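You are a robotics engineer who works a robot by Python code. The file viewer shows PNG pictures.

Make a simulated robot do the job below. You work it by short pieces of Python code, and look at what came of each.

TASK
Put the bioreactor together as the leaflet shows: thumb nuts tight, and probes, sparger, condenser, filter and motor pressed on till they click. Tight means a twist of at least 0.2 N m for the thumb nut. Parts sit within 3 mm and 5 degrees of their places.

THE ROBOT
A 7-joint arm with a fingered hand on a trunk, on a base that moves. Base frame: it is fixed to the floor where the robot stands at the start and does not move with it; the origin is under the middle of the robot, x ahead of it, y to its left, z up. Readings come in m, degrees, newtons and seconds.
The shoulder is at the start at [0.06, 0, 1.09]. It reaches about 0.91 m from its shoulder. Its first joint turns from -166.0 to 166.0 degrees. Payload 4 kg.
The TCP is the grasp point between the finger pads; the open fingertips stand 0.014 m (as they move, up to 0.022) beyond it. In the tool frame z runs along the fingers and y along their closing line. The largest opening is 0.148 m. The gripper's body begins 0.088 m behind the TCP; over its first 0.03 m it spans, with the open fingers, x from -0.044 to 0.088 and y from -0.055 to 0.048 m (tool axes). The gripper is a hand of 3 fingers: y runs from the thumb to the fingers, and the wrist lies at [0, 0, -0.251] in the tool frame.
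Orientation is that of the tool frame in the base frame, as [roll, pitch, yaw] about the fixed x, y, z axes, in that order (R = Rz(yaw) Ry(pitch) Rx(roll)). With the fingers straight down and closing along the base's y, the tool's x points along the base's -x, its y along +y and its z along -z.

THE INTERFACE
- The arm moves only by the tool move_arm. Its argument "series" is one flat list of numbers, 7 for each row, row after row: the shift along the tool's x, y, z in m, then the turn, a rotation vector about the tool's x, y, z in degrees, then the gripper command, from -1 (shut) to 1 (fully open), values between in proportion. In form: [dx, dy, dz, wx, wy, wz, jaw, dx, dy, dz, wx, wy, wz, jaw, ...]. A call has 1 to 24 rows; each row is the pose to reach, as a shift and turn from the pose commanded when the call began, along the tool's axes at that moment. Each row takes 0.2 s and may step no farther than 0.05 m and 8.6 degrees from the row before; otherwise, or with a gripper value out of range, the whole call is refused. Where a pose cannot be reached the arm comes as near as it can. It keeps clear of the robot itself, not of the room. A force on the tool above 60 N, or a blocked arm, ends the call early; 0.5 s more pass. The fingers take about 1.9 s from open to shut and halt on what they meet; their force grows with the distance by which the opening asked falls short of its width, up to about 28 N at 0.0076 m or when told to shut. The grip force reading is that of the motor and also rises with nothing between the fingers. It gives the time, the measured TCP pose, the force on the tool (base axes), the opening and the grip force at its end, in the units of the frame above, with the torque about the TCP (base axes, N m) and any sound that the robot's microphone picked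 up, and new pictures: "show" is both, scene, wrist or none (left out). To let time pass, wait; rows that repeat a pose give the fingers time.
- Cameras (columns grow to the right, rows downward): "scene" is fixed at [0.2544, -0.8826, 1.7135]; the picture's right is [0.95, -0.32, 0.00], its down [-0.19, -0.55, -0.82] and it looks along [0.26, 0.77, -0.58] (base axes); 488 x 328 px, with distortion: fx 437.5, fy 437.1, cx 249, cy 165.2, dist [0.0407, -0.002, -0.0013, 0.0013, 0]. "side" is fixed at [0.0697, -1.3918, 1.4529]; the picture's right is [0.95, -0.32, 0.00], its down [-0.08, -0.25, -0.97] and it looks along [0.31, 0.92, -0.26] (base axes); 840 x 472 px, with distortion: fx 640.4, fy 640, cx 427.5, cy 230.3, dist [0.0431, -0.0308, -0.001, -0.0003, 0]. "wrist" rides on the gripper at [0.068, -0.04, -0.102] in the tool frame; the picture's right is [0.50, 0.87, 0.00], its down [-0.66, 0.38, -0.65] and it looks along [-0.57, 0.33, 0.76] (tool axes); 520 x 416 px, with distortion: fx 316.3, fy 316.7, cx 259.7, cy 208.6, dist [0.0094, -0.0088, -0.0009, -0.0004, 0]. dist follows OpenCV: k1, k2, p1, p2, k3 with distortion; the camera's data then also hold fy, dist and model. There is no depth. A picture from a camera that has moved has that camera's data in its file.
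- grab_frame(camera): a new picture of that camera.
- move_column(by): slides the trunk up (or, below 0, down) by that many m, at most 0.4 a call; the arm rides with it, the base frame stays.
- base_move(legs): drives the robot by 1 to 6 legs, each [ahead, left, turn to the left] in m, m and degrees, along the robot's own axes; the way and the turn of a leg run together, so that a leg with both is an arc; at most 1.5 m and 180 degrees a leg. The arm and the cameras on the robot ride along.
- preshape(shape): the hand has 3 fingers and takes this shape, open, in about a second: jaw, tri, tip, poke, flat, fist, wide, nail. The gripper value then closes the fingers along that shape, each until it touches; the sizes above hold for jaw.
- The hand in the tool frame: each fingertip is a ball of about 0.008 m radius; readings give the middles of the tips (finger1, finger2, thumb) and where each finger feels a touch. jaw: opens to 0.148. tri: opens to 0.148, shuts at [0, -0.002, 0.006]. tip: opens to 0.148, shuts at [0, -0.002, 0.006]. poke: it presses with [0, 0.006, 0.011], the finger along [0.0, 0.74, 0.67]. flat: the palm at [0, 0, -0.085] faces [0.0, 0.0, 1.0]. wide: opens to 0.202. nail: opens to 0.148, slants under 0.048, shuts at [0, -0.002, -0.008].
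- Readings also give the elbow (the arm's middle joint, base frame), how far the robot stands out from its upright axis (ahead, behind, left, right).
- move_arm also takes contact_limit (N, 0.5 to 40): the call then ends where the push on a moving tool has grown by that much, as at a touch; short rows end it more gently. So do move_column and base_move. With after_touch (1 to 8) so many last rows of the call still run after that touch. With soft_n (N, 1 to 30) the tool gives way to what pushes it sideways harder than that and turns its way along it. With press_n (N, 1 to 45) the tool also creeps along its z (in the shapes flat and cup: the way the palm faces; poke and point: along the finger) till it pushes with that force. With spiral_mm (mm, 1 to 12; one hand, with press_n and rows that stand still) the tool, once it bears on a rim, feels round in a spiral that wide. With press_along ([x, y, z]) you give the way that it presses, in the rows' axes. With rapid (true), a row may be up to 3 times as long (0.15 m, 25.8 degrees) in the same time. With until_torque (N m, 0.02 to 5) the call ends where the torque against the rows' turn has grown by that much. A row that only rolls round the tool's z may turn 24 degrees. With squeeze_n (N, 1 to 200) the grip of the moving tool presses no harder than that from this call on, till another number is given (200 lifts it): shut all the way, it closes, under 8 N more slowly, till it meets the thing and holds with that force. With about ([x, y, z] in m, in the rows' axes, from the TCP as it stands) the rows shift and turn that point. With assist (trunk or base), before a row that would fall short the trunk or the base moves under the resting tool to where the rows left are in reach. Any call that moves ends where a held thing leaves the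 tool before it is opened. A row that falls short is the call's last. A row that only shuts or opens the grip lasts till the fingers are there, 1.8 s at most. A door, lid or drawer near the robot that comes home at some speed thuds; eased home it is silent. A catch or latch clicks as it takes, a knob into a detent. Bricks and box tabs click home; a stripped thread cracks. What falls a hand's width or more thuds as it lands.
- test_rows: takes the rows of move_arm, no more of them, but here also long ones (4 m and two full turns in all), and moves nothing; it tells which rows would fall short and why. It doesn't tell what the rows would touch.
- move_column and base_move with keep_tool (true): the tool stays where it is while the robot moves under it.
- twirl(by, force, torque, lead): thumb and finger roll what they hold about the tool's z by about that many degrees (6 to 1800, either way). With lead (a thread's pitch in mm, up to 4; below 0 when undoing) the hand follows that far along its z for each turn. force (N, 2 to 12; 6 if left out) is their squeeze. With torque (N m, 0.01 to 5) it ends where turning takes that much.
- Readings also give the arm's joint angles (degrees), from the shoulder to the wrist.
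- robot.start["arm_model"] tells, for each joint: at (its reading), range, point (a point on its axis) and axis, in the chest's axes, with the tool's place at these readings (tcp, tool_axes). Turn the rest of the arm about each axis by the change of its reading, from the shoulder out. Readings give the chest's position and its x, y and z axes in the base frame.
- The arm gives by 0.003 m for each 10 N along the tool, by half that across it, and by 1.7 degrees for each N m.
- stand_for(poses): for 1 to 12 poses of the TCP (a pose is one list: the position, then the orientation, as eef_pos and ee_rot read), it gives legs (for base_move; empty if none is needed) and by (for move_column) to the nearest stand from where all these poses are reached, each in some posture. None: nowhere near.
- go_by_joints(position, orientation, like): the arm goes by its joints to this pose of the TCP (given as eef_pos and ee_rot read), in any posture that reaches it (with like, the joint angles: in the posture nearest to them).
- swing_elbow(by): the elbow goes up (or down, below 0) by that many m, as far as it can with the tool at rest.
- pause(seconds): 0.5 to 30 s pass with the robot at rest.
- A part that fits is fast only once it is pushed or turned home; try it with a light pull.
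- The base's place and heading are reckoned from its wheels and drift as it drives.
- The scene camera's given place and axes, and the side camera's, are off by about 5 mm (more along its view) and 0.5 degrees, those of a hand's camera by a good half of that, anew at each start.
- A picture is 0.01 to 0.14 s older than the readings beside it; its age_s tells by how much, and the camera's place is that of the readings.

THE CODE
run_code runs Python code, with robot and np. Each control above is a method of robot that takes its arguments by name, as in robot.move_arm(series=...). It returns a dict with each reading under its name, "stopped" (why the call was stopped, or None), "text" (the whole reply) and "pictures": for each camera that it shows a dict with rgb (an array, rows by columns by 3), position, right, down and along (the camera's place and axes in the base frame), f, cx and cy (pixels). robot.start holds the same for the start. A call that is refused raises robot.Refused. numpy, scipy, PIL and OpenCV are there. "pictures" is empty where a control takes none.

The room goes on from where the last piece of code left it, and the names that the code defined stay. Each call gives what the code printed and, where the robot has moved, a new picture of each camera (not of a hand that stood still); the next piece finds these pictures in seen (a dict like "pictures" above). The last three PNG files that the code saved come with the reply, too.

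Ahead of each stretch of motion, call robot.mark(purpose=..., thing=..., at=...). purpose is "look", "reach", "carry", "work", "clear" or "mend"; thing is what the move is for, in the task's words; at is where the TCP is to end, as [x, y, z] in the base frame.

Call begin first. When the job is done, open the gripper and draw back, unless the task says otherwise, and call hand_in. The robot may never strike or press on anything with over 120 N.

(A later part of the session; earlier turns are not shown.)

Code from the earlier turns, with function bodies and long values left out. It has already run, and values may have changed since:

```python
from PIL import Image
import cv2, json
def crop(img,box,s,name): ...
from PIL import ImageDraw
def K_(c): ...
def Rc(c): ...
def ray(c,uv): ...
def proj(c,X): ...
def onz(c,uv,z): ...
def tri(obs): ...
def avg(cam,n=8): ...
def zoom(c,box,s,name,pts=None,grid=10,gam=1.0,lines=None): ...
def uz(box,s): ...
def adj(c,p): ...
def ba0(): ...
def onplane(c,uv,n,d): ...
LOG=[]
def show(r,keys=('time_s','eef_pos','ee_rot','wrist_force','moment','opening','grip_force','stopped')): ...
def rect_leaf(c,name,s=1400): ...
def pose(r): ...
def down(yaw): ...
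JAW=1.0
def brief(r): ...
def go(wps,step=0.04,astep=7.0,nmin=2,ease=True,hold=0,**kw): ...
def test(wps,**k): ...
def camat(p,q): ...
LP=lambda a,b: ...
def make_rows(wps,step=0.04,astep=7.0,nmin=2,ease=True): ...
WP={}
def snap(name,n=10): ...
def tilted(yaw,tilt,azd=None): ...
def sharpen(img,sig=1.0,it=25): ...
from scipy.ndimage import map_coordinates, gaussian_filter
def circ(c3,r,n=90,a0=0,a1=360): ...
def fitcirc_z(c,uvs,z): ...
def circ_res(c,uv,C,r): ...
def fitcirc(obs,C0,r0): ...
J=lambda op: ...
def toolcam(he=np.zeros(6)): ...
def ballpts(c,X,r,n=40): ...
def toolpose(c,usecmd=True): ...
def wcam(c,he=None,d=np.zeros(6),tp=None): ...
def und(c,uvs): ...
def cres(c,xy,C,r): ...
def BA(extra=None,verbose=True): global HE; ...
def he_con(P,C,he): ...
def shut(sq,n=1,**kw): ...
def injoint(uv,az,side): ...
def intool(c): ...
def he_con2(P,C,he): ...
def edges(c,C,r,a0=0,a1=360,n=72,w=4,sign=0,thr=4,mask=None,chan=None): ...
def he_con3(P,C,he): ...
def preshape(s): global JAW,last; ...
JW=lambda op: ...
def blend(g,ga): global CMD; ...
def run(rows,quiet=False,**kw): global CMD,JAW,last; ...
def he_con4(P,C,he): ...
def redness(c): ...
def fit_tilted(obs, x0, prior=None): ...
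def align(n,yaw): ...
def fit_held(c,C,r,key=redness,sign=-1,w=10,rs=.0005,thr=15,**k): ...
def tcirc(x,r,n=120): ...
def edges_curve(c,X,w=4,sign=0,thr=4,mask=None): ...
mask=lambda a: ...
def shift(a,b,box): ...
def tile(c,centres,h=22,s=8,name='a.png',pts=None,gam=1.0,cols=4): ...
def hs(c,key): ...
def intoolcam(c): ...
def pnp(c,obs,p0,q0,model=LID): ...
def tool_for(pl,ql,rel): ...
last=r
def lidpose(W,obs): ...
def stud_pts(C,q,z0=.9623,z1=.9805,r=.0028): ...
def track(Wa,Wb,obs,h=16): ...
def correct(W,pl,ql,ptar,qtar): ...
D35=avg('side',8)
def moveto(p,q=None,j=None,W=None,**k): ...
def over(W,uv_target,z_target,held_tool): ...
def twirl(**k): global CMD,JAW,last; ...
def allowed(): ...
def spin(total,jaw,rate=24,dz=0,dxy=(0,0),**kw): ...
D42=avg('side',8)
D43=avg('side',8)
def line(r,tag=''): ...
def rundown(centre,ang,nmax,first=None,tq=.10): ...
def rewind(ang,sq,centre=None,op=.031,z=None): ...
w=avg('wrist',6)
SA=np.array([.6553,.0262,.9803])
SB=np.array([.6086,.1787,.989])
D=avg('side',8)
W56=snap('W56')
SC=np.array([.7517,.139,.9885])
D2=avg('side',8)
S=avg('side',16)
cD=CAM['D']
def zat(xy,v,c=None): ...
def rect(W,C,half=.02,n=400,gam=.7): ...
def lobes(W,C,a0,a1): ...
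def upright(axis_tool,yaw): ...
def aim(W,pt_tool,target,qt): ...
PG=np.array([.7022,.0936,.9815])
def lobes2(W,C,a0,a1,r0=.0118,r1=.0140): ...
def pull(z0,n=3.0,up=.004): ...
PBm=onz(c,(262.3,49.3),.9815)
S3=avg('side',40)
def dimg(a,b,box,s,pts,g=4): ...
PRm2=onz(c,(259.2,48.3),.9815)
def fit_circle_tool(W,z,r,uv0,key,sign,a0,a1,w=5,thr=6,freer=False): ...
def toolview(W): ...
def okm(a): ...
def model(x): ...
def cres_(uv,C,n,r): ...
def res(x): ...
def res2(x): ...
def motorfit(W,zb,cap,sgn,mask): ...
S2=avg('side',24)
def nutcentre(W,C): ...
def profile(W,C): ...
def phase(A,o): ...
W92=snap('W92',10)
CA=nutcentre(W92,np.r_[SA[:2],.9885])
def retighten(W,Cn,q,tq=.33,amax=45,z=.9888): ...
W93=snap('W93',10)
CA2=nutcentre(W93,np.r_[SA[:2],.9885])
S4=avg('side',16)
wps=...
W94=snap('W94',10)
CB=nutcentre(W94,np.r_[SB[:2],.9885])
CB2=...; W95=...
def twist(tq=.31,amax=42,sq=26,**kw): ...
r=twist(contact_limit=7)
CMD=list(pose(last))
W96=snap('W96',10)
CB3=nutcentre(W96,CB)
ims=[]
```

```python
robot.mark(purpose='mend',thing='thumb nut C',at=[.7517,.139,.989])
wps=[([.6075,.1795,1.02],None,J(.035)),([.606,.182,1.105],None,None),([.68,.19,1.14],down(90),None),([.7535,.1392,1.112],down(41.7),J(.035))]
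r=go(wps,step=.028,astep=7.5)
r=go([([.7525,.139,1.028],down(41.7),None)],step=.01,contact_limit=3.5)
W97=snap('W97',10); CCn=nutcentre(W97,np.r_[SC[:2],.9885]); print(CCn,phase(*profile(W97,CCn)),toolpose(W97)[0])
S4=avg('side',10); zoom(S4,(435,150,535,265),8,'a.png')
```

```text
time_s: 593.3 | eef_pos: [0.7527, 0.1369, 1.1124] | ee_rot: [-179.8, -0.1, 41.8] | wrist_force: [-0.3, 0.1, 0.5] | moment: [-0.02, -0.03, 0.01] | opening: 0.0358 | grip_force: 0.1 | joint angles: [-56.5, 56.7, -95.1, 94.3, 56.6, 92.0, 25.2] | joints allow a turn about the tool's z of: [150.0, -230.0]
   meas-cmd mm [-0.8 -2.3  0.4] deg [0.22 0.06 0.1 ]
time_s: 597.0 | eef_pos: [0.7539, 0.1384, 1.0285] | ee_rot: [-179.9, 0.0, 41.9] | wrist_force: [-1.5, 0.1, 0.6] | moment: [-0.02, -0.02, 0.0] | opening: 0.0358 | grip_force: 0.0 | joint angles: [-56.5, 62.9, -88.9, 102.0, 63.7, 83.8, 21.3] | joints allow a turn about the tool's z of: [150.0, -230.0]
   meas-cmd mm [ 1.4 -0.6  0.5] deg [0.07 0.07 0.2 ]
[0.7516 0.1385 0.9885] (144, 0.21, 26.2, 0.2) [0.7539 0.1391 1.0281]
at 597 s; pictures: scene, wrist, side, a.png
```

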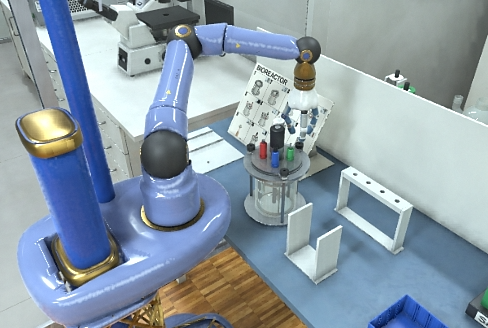

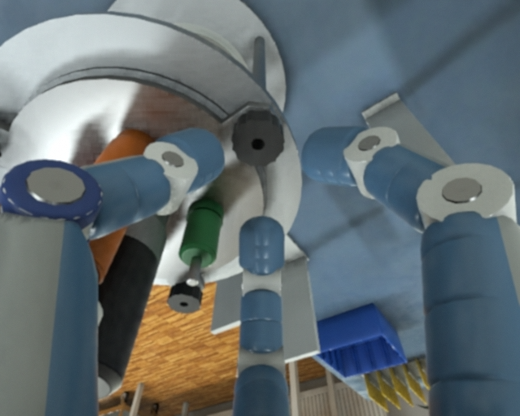

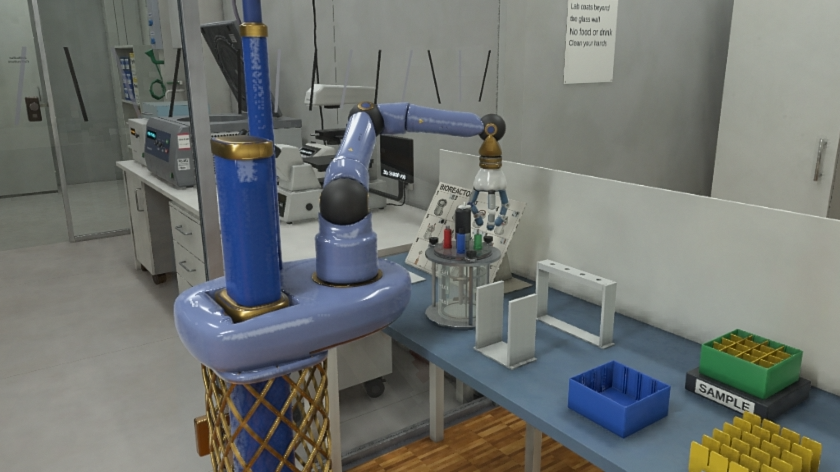

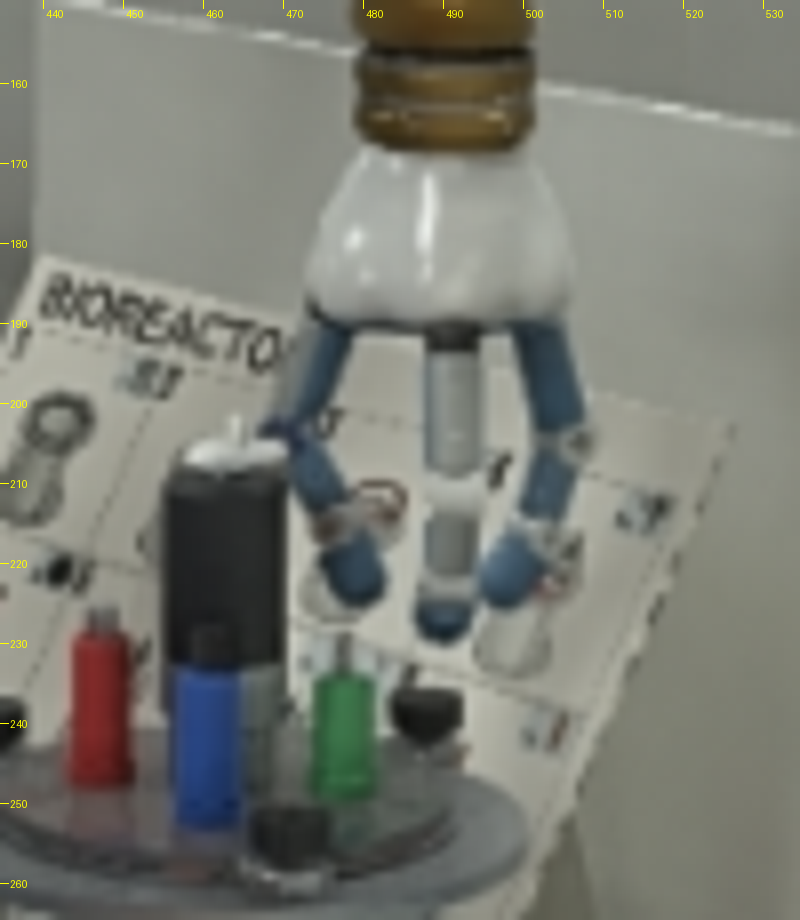

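```python
p=np.r_[.7518,.139,.9888]-(toolpose(W97)[0]-CMD[0])
r=go([(p,down(41.7),J(.035))],step=.006,contact_limit=3)
W98=snap('W98',10); CC2=nutcentre(W98,CCn); pp,qq=toolpose(W98); print('nut - hand mm',((CC2-pp)*1e3).round(1),phase(*profile(W98,CC2)))
S4=avg('side',10); zoom(S4,(435,165,535,265),8,'a.png')
```

```text
time_s: 599.1 | eef_pos: [0.7519, 0.1405, 0.9872] | ee_rot: [-179.9, 0.0, 41.9] | wrist_force: [0.5, 0.5, 0.3] | moment: [0.01, -0.02, -0.03] | opening: 0.0358 | grip_force: 0.0 | joint angles: [-56.3, 65.0, -84.7, 104.7, 66.8, 79.2, 20.1] | joints allow a turn about the tool's z of: [150.0, -290.0]
   meas-cmd mm [ 1.   1.8 -1.7] deg [0.07 0.07 0.2 ]
nut - hand mm [-0.4 -2.1  0.7] (113, 0.29, 25.9, 0.15)
at 599 s; pictures: scene, wrist, side, a.png
```

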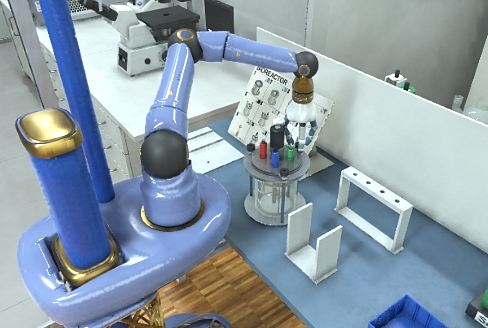

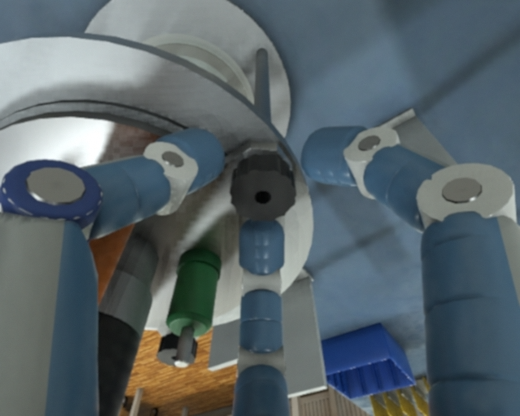

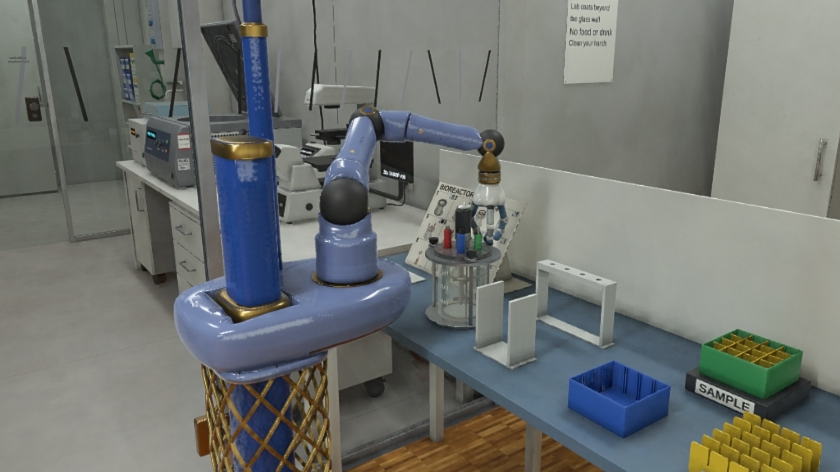

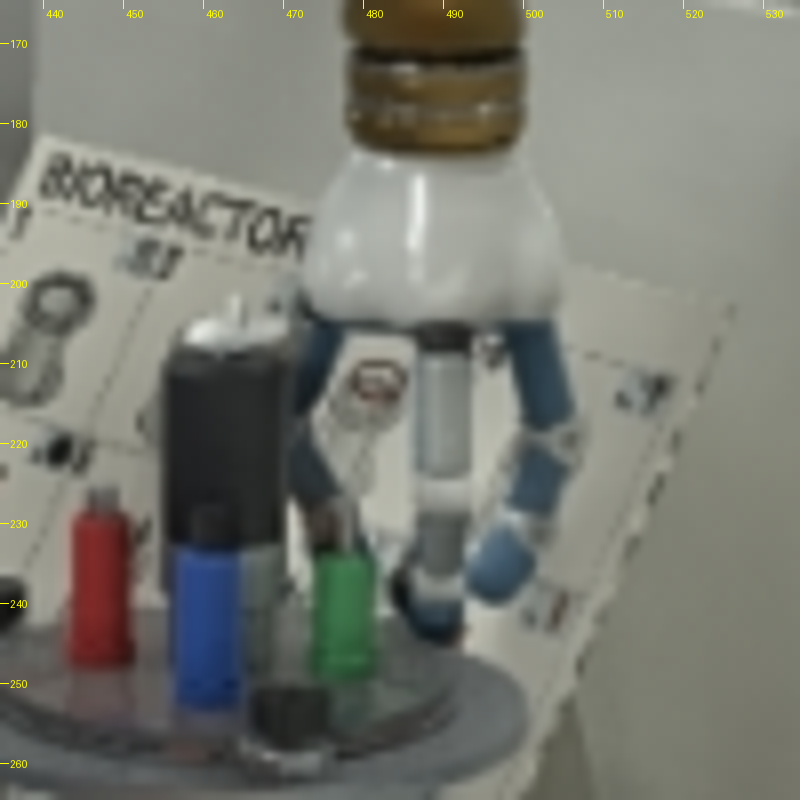

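```python
dv=CMD[1].inv().apply([0,-.0014,.0009])
r=run([[*dv,0,0,0,J(.031)]],quiet=True); line(r,'centre')
def twist(tq=.31,amax=42,sq=26,op=.033,**kw):
    r=shut(sq,quiet=True); line(r,'shut'); m0=r['moment'][2]; print(r.get('touch'))
    ax=CMD[1].inv().apply([0,0,-1.]); n=int(amax/3)
    r=run([[0,0,0,*(ax*3*(i+1)),-1] for i in range(n)],until_torque=float(np.clip(tq-m0,.26,.38)),quiet=True,**kw); line(r,'twist'); print(r.get('touch'),r.get('heard'))
    r2=run([[0,0,0,0,0,0,J(op)]],quiet=True); line(r2,'open')
    return r
r=twist(contact_limit=6,amax=39)
CMD=list(pose(last))
W99=snap('W99',10); CC3=nutcentre(W99,CCn); print(phase(*profile(W98,CC2)),phase(*profile(W99,CC3)))
ims=[]
for W,C in ((W98,CC2),(W99,CC3)):
    im=Image.fromarray(rect(W,C,n=440,half=.018,gam=.6)); d=ImageDraw.Draw(im)
    for a in range(0,360,30):
        ca,sa=np.cos(np.radians(a)),np.sin(np.radians(a)); d.line([220+172*ca,220-172*sa,220+195*ca,220-195*sa],fill=(255,0,255))
    ims.append(np.array(im))
Image.fromarray(np.hstack(ims)).save('a.png')
```

```text
centre 599.7 [0.7519, 0.1386, 0.9888] yaw 41.9 F [0.4, -0.3, 0.7] M [-0.01, 0.02, 0.01] grip 0.0 j [-56 -85  20] None
shut 601.2 [0.7515, 0.1385, 0.9887] yaw 41.9 F [1.0, -0.1, 0.5] M [0.01, -0.01, 0.02] grip 18.4 j [-56 -85  20] None
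[[0.0107, 0.0063, 0.0055], [-0.0115, 0.0058, 0.0049], [0.0, -0.0123, 0.005]]
   (CMD reset)
twist 603.5 [0.7494, 0.138, 0.9872] yaw 26.8 F [-1.6, -0.9, 0.2] M [0.03, -0.06, 0.19] grip 26.0 j [-57 -86  34] stopped in row 7: the force on the tool changed by as much as was asked; the commanded pose now lies on the row's line, as far along as the tool got
[[0.0141, 0.0053, 0.0057], [-0.0084, 0.007, 0.004], [0.0024, -0.0127, 0.0039]] None
open 605.0 [0.7497, 0.1382, 0.9871] yaw 26.5 F [-0.1, 0.1, 0.8] M [0.0, 0.0, 0.02] grip 0.1 j [-57 -86  34] None
(113, 0.29, 25.9, 0.15) (141, 0.18, 25.9, 0.27)
at 605 s; pictures: scene, wrist, side, a.png
```

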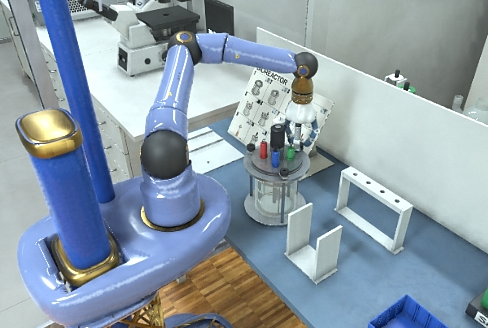

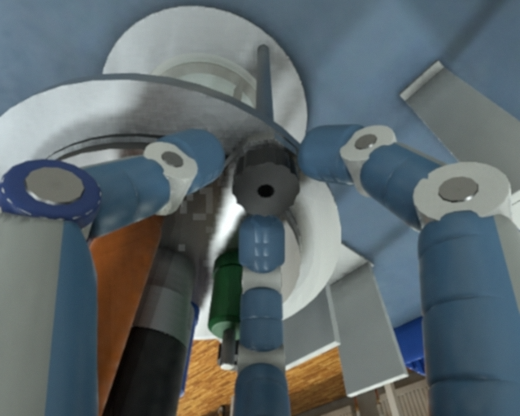

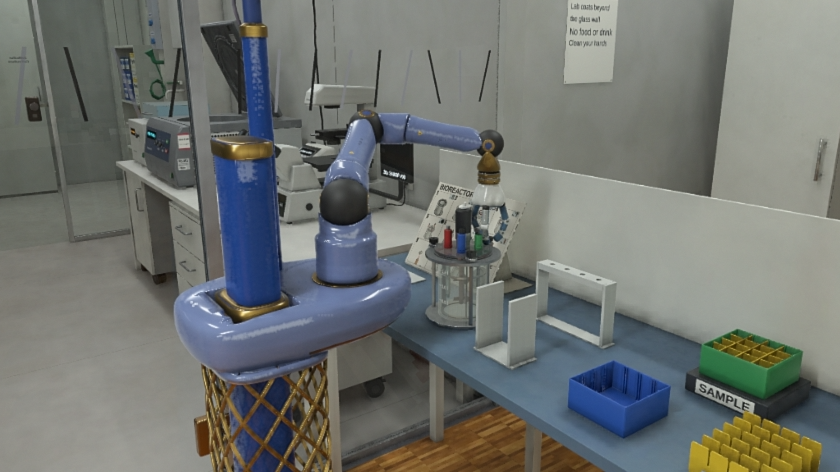

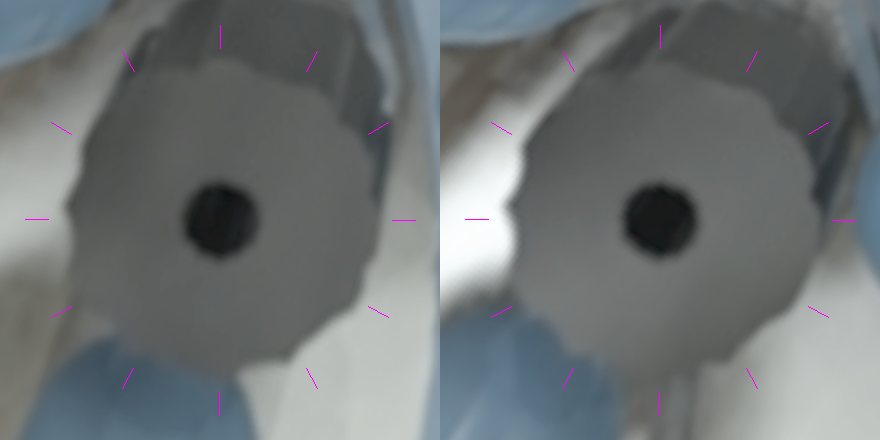

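```python
Ww=w|{'meas':(np.array([0.7534,0.141,0.9878]),down(131.2)),'cmd':None}
Cw=nutcentre(Ww,np.r_[SC[:2],.9885]); print('C at 306 s',phase(*profile(Ww,Cw)))
Sfin=S2
a=zoom(D35,(422,230,502,266),16,None,grid=5); b=zoom(Sfin,(422,230,502,266),16,None,grid=5)
im=Image.new('RGB',(1280,1152)); im.paste(a,(0,0)); im.paste(b,(0,576)); im.save('a.png')
Image.fromarray(np.hstack([rect(Ww,Cw,n=440,half=.018,gam=.6),rect(W56,nutcentre(W56,np.r_[SC[:2],.9885]),n=440,half=.018,gam=.6),rect(W98,CC2,n=440,half=.018,gam=.6)])).save('b.png')
```

```text
C at 306 s (161, 0.31, 26.1, 0.24)
at 605 s; pictures: a.png, b.png
```

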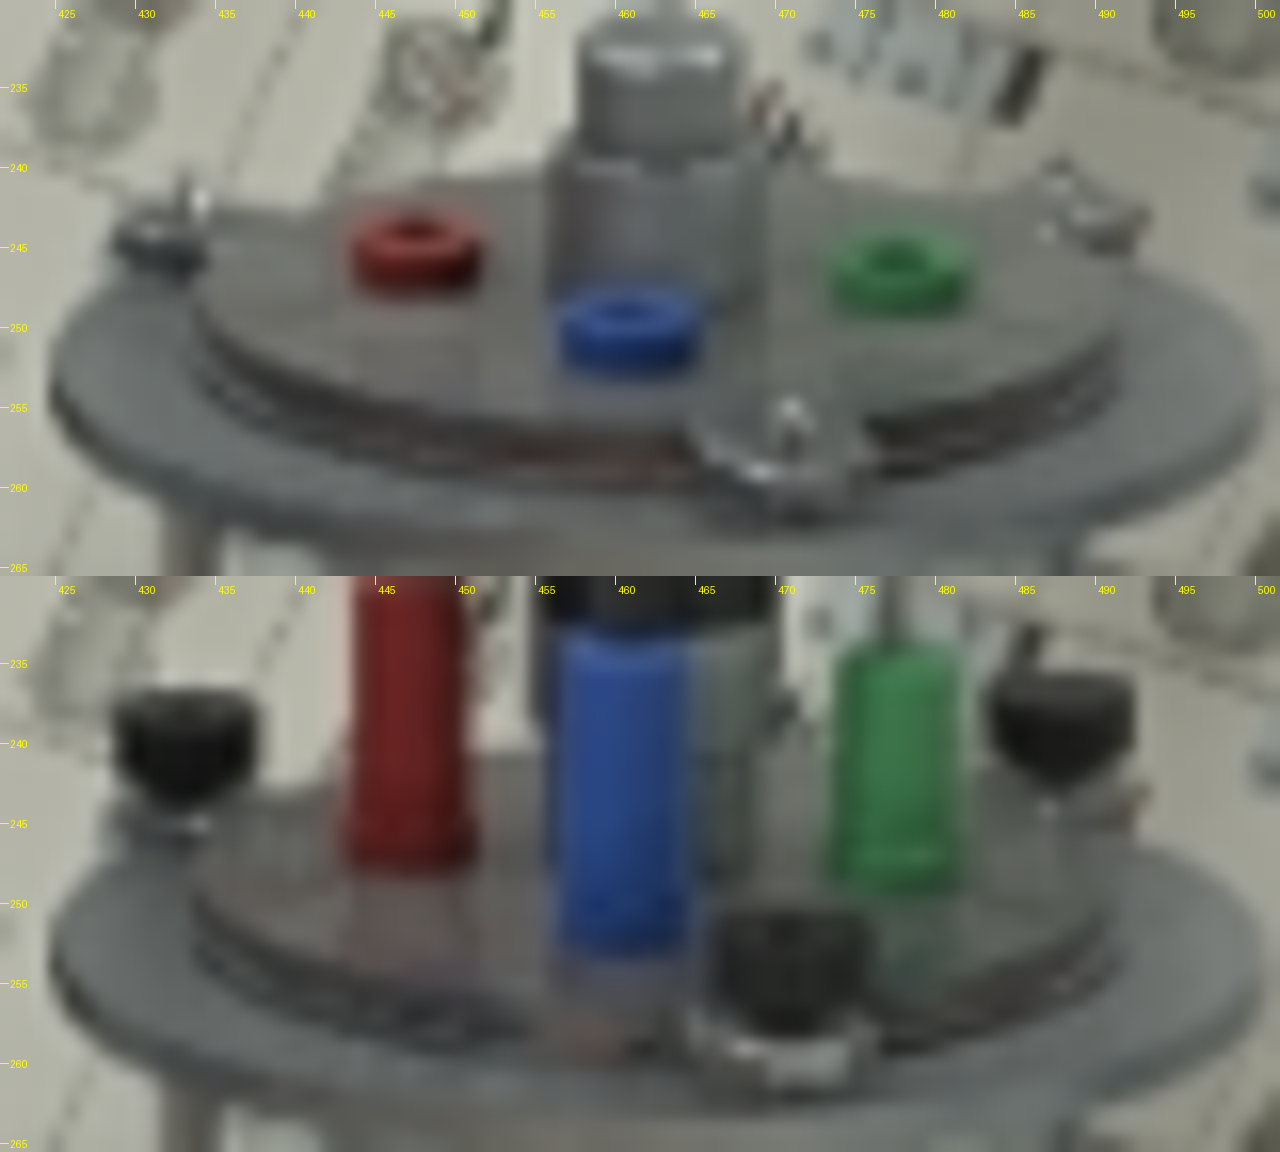

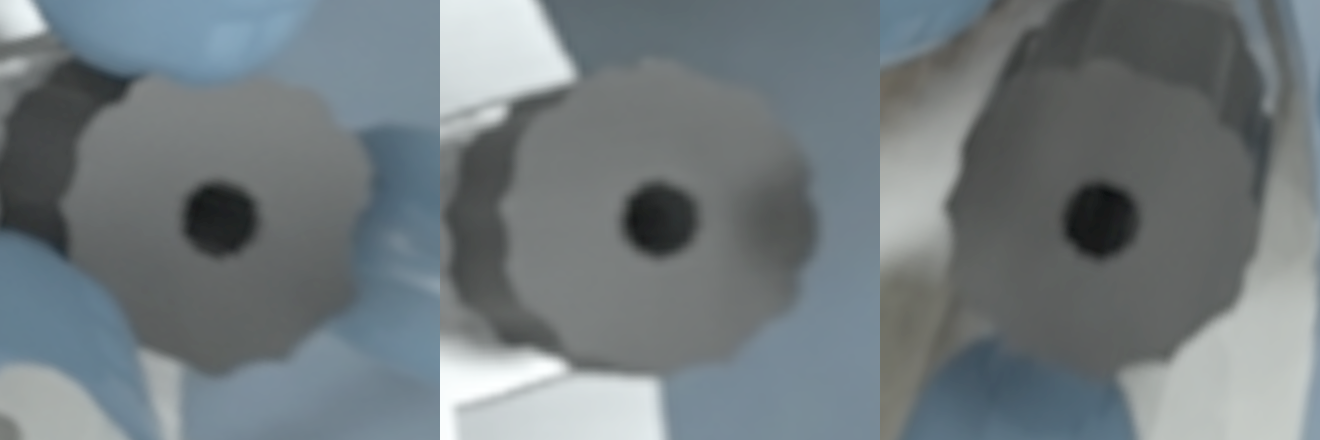

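```python
VC0=np.array([.6671,.1129,.9623])
NUT={'A':np.array([.6556,.0264,.9885]),'B':np.array([.6083,.1783,.9885]),'C':np.array([.7517,.139,.9885])}
OBS={}; EDG={}
for k in range(53,100):
    W=WP.get('W%d'%k)
    if W is None: continue
    c=wcam(W); o={}
    for nm,C in NUT.items():
        if (C-c['position'])@np.array(c['along'])<.03: continue
        C2_=nutcentre(W,C)
        if C2_ is None or np.linalg.norm(C2_-C)>.0028: continue
        # check the hole's look: dark inside, even ring outside
        g=W['rgb'].astype(float).mean(2); ring=proj(c,circ(C2_,.006,24)); 
        if ring.min()<1 or ring[:,0].max()>518: continue
        vr=map_coordinates(g,ring[:,::-1].T,order=1); vc=map_coordinates(g,proj(c,C2_)[:,::-1].T,order=1)[0]
        if vr.std()<.12*vr.mean()+2 and vc<.6*vr.mean() and vr.mean()<125: o[nm]=proj(c,C2_)[0]
    if o: OBS[k]=o
print({k:''.join(o) for k,o in OBS.items()})
ims=[]
for k in (53,56,61,63,67,69,72,76,78,84,90,91,92,94,97,89):
    W=WP['W%d'%k]; c=wcam(W)
    pts=np.vstack([proj(c,circ(VC0,.10,72)),proj(c,circ(VC0+[0,0,.0107],.0745,60))])
    im=zoom(W,(0,0,520,300),1,None,pts=pts,grid=0); ImageDraw.Draw(im).text((3,3),str(k),fill='yellow'); ims.append(np.array(im))
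Image.fromarray(np.vstack([np.hstack(ims[i:i+4]) for i in range(0,16,4)])).save('a.png')
```

```text
{53: 'BC', 54: 'B', 55: 'B', 56: 'C', 61: 'AC', 62: 'AC', 63: 'A', 67: 'A', 68: 'A', 69: 'A', 72: 'AB', 73: 'AB', 74: 'AB', 75: 'AB', 76: 'ABC', 78: 'A', 84: 'A', 85: 'A', 86: 'A', 89: 'A', 90: 'A', 91: 'AC', 92: 'A', 93: 'A', 94: 'B', 95: 'B', 97: 'C', 98: 'C', 99: 'C'}
at 605 s; pictures: none, as the robot has not moved
```

```python
Image.fromarray(np.vstack([np.hstack(ims[i:i+3]) for i in range(0,9,3)])).save('a.png')
Image.fromarray(np.vstack([np.hstack((ims+[ims[0]]*2)[i:i+3]) for i in range(9,18,3)])).save('b.png')
```

```text
at 605 s; pictures: a.png, b.png
```

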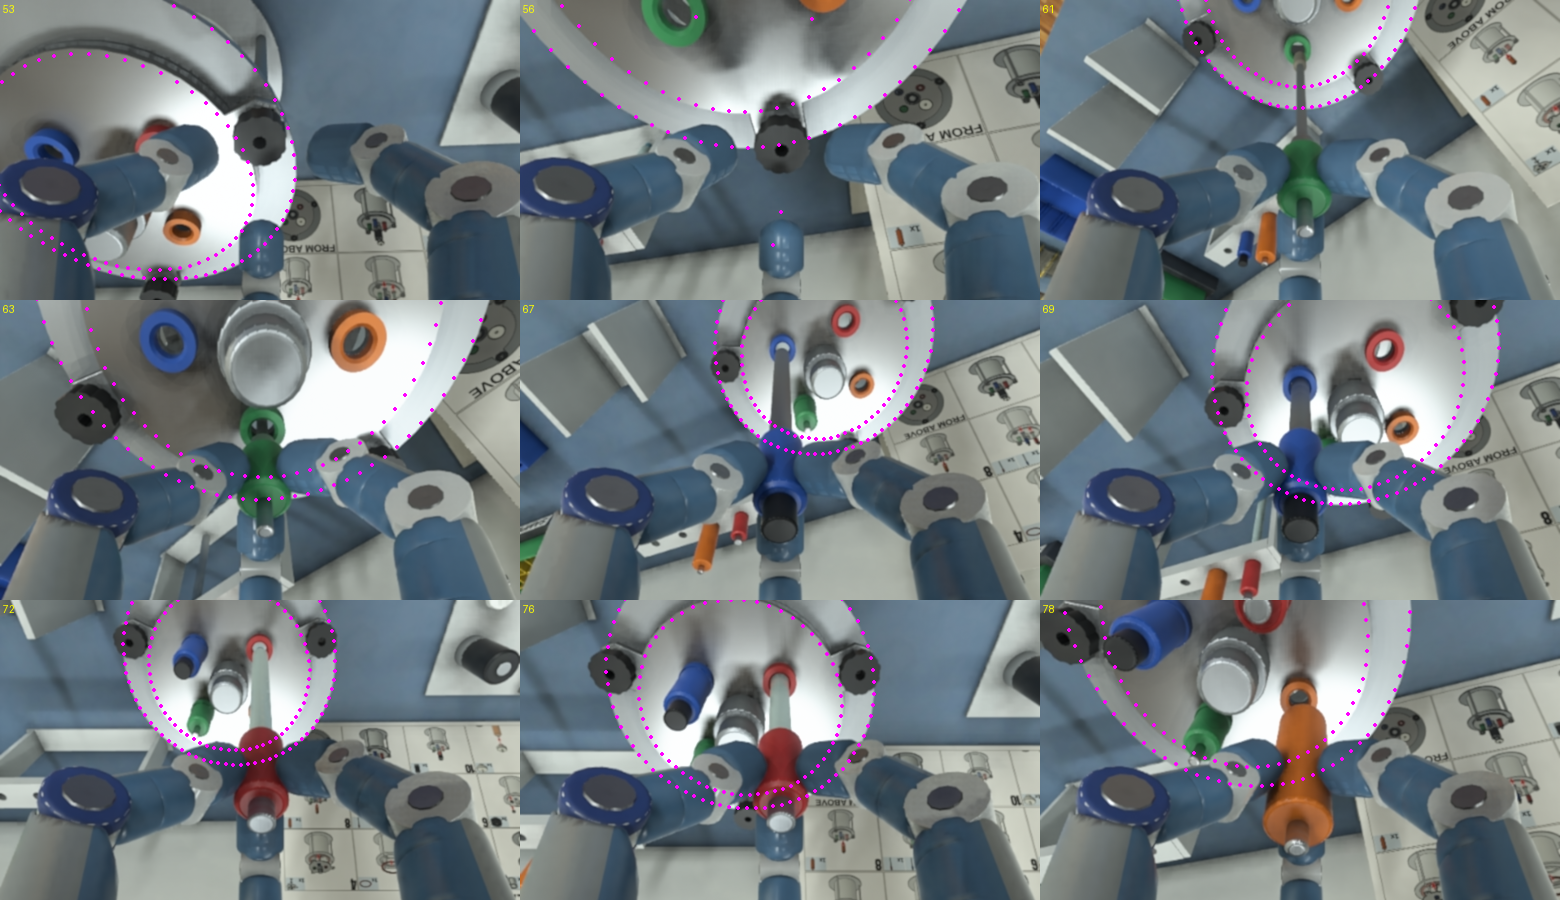

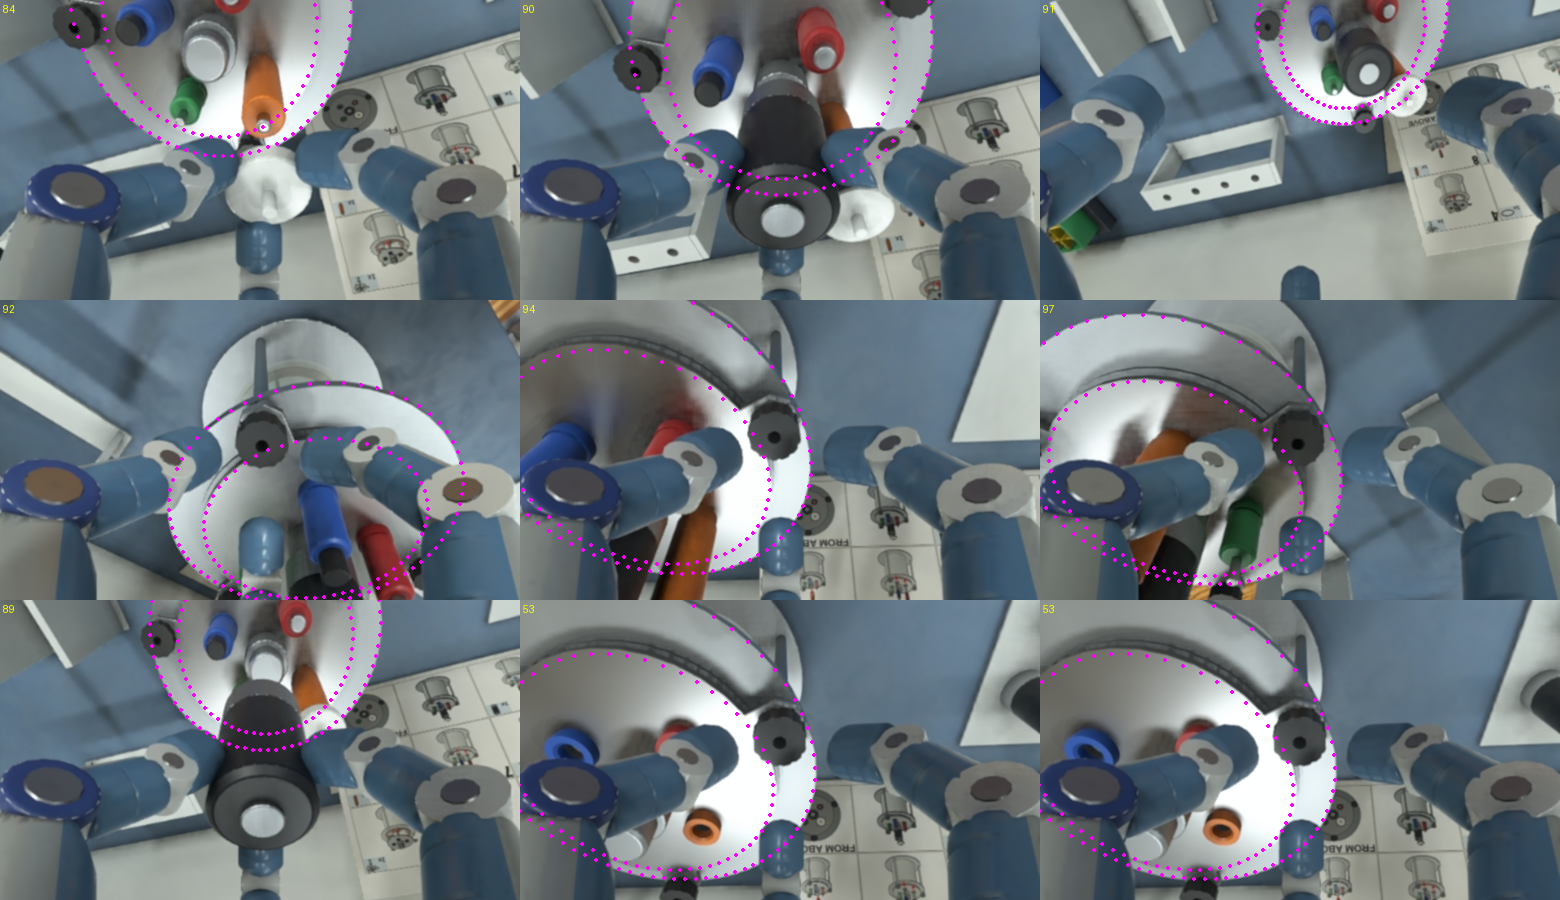

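```python
def unroll(W,a0,a1,r=.0745,z0=.958,z1=.980,s=14):
    c=wcam(W); A=np.radians(np.linspace(a0,a1,int((a1-a0)*12))); Z=np.linspace(z1,z0,int((z1-z0)*1e3*s)); AA,ZZ=np.meshgrid(A,Z)
    P=np.c_[VC0[0]+r*np.cos(AA.ravel()),VC0[1]+r*np.sin(AA.ravel()),ZZ.ravel()]; uv=proj(c,P).astype(np.float32).reshape(*AA.shape,2)
    im=Image.fromarray((255*(cv2.remap(W['rgb'],uv[...,0],uv[...,1],cv2.INTER_CUBIC)/255.)**.65).astype(np.uint8)); d=ImageDraw.Draw(im)
    for a in range(int(a0/10+1)*10,int(a1),10): d.text(((a-a0)*12,2),str(a),fill='yellow')
    for z in np.arange(.96,.98,.002): d.text((2,(z1-z)*1e3*s-5),'%.0f-'%(z*1e3),fill='yellow')
    return np.array(im)
rows_=[unroll(W94,120,240),unroll(W97,5,125),unroll(W92,200,320),unroll(W93,150,270)]
Image.fromarray(np.vstack(rows_)).save('a.png')
g=Sfin['rgb'].astype(float).mean(2); gb=D35['rgb'].astype(float).mean(2)
for nm,C in NUT.items():
    uv=proj(cD,circ(C,.0128,72)); u0=int(round(uv[:,0].mean())); vt=uv[:,1].min(); out=[]
    for u in range(u0-2,u0+3):
        v0=int(np.floor(vt))-2; col=g[v0:v0+6,u]; bg=gb[v0:v0+6,u]*(g[v0-1,u]/gb[v0-1,u]); fg=g[v0+4,u]
        al=np.clip((bg-col)/(bg-fg),0,1); e=v0+4.5-al[:5].sum()
        top=uv[uv[:,1]<uv[:,1].mean()]; top=top[np.argsort(top[:,0])]; out.append(e-np.interp(u,top[:,0],top[:,1]))
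    print(nm,np.round(out,2),'dz mm',round(-np.mean(out)*2.7,2))
```

```text
A [-0.63 -0.61 -0.62 -0.73 -0.46] dz mm 1.64
B [-0.28 -0.28 -0.38 -0.33 -0.22] dz mm 0.8
C [-0.95 -0.55 -0.53 -0.57 -0.51] dz mm 1.68
at 605 s; pictures: a.png
```

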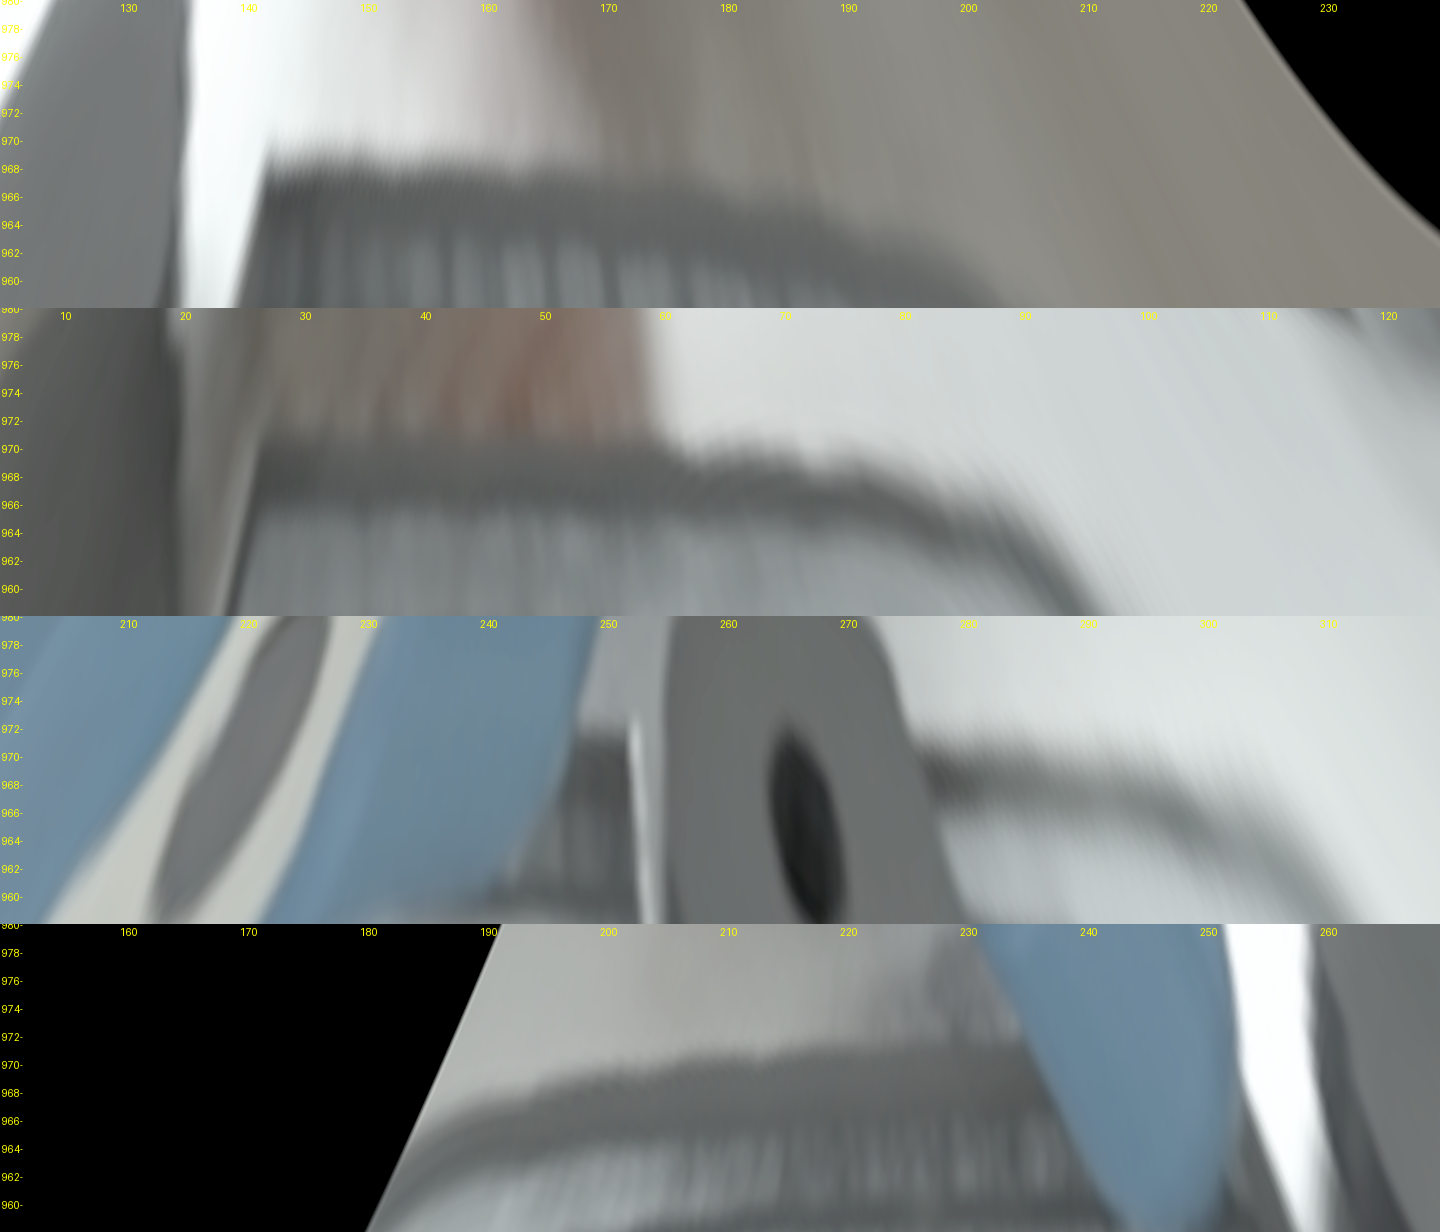

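```python
def sideview(X):
    c=dict(cD); c['rgb']=X['rgb']; return c
Sm=dict(Sfin); Sm['rgb']=np.mean([X['rgb'].astype(float) for X in (Sfin,S3,S)],0).round().astype(np.uint8)
c=sideview(Sm)
e_top=edges(c,VC0,.1003,n=240,w=1.6,sign=1,thr=6,mask=lambda a:a[1]<254 and (a[0]<429 or a[0]>493))
e_bot=edges(c,VC0-[0,0,.006],.1003,n=240,w=2,sign=1,thr=5,mask=lambda a:a[1]>255 and not(430<a[0]<437 or 441<a[0]<477 or 484<a[0]<490))
e_base=edges(c,[VC0[0],VC0[1],.7865],.1003,n=240,w=2,sign=0,thr=5,mask=lambda a:a[1]>313 and a[0]<475)
def vres(e,C,r):
    uv=proj(cD,circ(C,r,1440)); out=[]
    for p_ in e:
        j=np.argmin(((uv-p_)**2).sum(1)); t=uv[(j+1)%1440]-uv[j-1]; t/=np.linalg.norm(t); n=np.array([t[1],-t[0]]); out.append(((p_-uv[j])@n,*n,p_[0]-uv[:,0].mean(),p_[1]-uv[:,1].mean()))
    return np.array(out)
Rt=vres(e_top,VC0,.1003); Rb=vres(e_bot,VC0-[0,0,.006],.1003)
M=np.vstack([np.c_[Rt[:,1],Rt[:,2],Rt[:,2]*Rt[:,3],0*Rt[:,1],Rt[:,1]*Rt[:,3]+Rt[:,2]*Rt[:,4]],np.c_[Rb[:,1],Rb[:,2],Rb[:,2]*Rb[:,3],Rb[:,2],Rb[:,1]*Rb[:,3]+Rb[:,2]*Rb[:,4]]]); y=np.r_[Rt[:,0],Rb[:,0]]
s=np.linalg.lstsq(M,y,rcond=None)[0]; sd=(M@s-y).std(); print(len(Rt),len(Rb),'du,dv,slope,dthick,scale',s.round(4),'sd',sd.round(2),(np.sqrt(np.diag(np.linalg.inv(M.T@M)))*sd).round(4))
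print('slope over B-C, mm',s[2]*54*2.7)
zoom(Sm,(420,232,505,270),16,'a.png',pts=np.vstack([e_top,e_bot]),grid=5)
# ports on the lid, from the empty-lid picture: centroids
for X,nm in ((D35,'D35'),(D42,'D42'),(D43,'D43'),(D,'380s'),(D2,'403s')):
    im=X['rgb'].astype(float); out=[]
    for key,box,P_ in (('red',(440,240,455,252),PRm2),('green',(470,241,486,253),PG),('blue',(454,246,468,256),PBm)):
        sub=im[box[1]:box[3],box[0]:box[2]]; R_,G_,B_=sub[...,0],sub[...,1],sub[...,2]; tot=R_+G_+B_
        g_={'red':(R_-G_),'green':(G_-R_),'blue':(B_-R_)}[key]; g_=np.clip((g_-np.median(g_))/(np.percentile(g_,90)-np.median(g_)),0,1)
        yy,xx=np.mgrid[box[1]:box[3],box[0]:box[2]]; g_=np.where(g_>.15,g_,0); out.append(round(float((g_*yy).sum()/g_.sum()-proj(cD,np.array(P_)-[0,0,.004])[0][1]),2))
    print(nm,out)
```

```text
51 59 du,dv,slope,dthick,scale [ 0.0231 -0.2522  0.0001  0.0853  0.001 ] sd 0.23 [0.0314 0.0634 0.001  0.0938 0.0011]
slope over B-C, mm 0.012114579296205416
D35 [-1.11, -0.84, -1.11]
D42 [-0.94, -1.37, -1.34]
D43 [-0.84, -1.03, -1.18]
380s [-0.85, -0.69, -0.95]
403s [-1.12, -0.7, -0.92]
at 605 s; pictures: a.png
```

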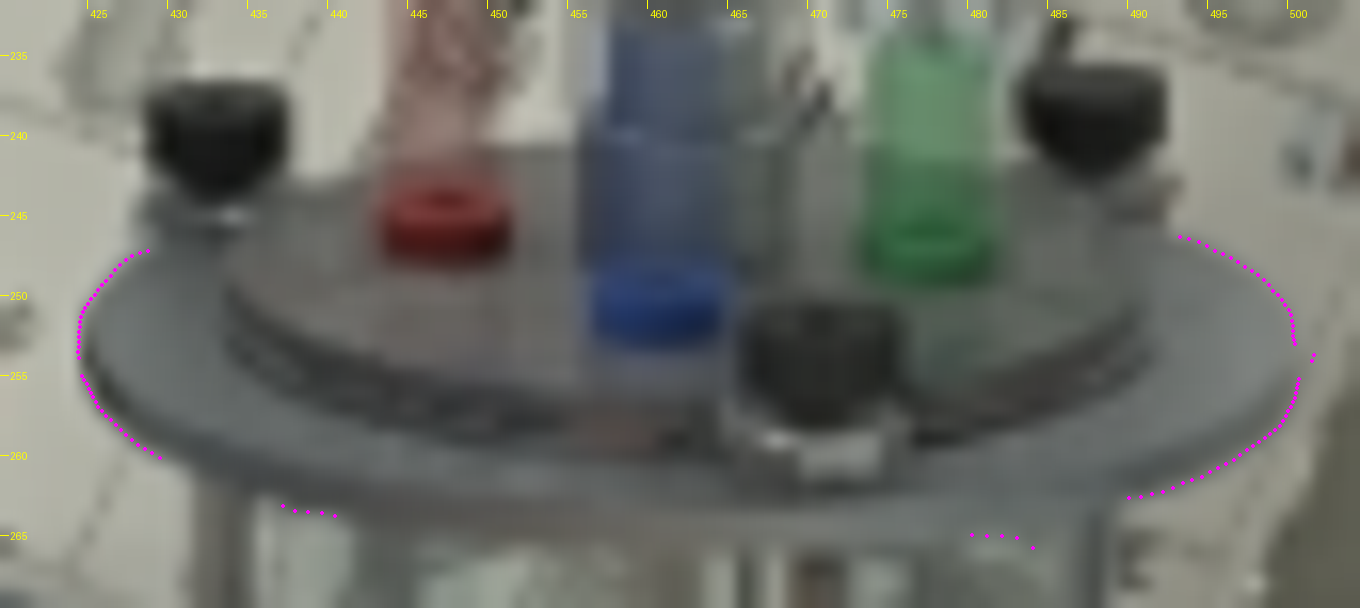

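```python
import inspect
print(CMD, JAW)
print({k:v for k,v in last.items() if k not in ('pictures','text')})
from PIL import Image
for c in ('side','scene','wrist'):
    p = robot.grab_frame(camera=c)['pictures'][c]
    im = Image.fromarray(p['rgb'])
    im = im.resize((im.width*2, im.height*2), Image.LANCZOS)
    im.save(f'now_{c}.png')
```

```text
[array([0.7497, 0.1382, 0.9871]), Rotation.from_matrix(array([[ 0.8949,  0.4462, -0.0016],
                            [ 0.4462, -0.8949,  0.0031],
                            [ 0.    , -0.0035, -1.    ]]))] -0.554054054054054
{'stopped': None, 'time_s': 605.0, 'eef_pos': [0.7497, 0.1382, 0.9871], 'ee_rot': [-179.8, 0.0, 26.5], 'wrist_force': [-0.1, 0.1, 0.8], 'mean force': [-0.79, -0.38, 0.4], 'moment': [0.0, 0.0, 0.02], 'opening': 0.0349, 'grip_force': 0.1, 'shape': 'tip', 'fingertips': [[0.0225, 0.0123, 0.0066], [-0.0199, 0.0118, 0.0058], [0.0004, -0.0244, 0.0045]], 'joint angles': [-56.7, 66.4, -86.3, 105.3, 68.1, 80.7, 34.4], 'elbow': [0.4507, 0.2625, 1.2786], "joints allow a turn about the tool's z of": [140.0, -310.0], 'trunk travel left (down, up)': [-0.58, 0.01], 'robot x, y, heading': [0.2701, -0.0414, 16.8], 'stands out': [0.595, 0.334, 0.328, 0.3], 'chest position': [0.2731, -0.0401, 1.1459], 'chest axes': [[0.9566, 0.2914, -0.0001], [-0.2914, 0.9566, -0.0001], [0.0, 0.0001, 1.0]]}
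at 605 s; pictures: now_side.png, now_scene.png, now_wrist.png
```

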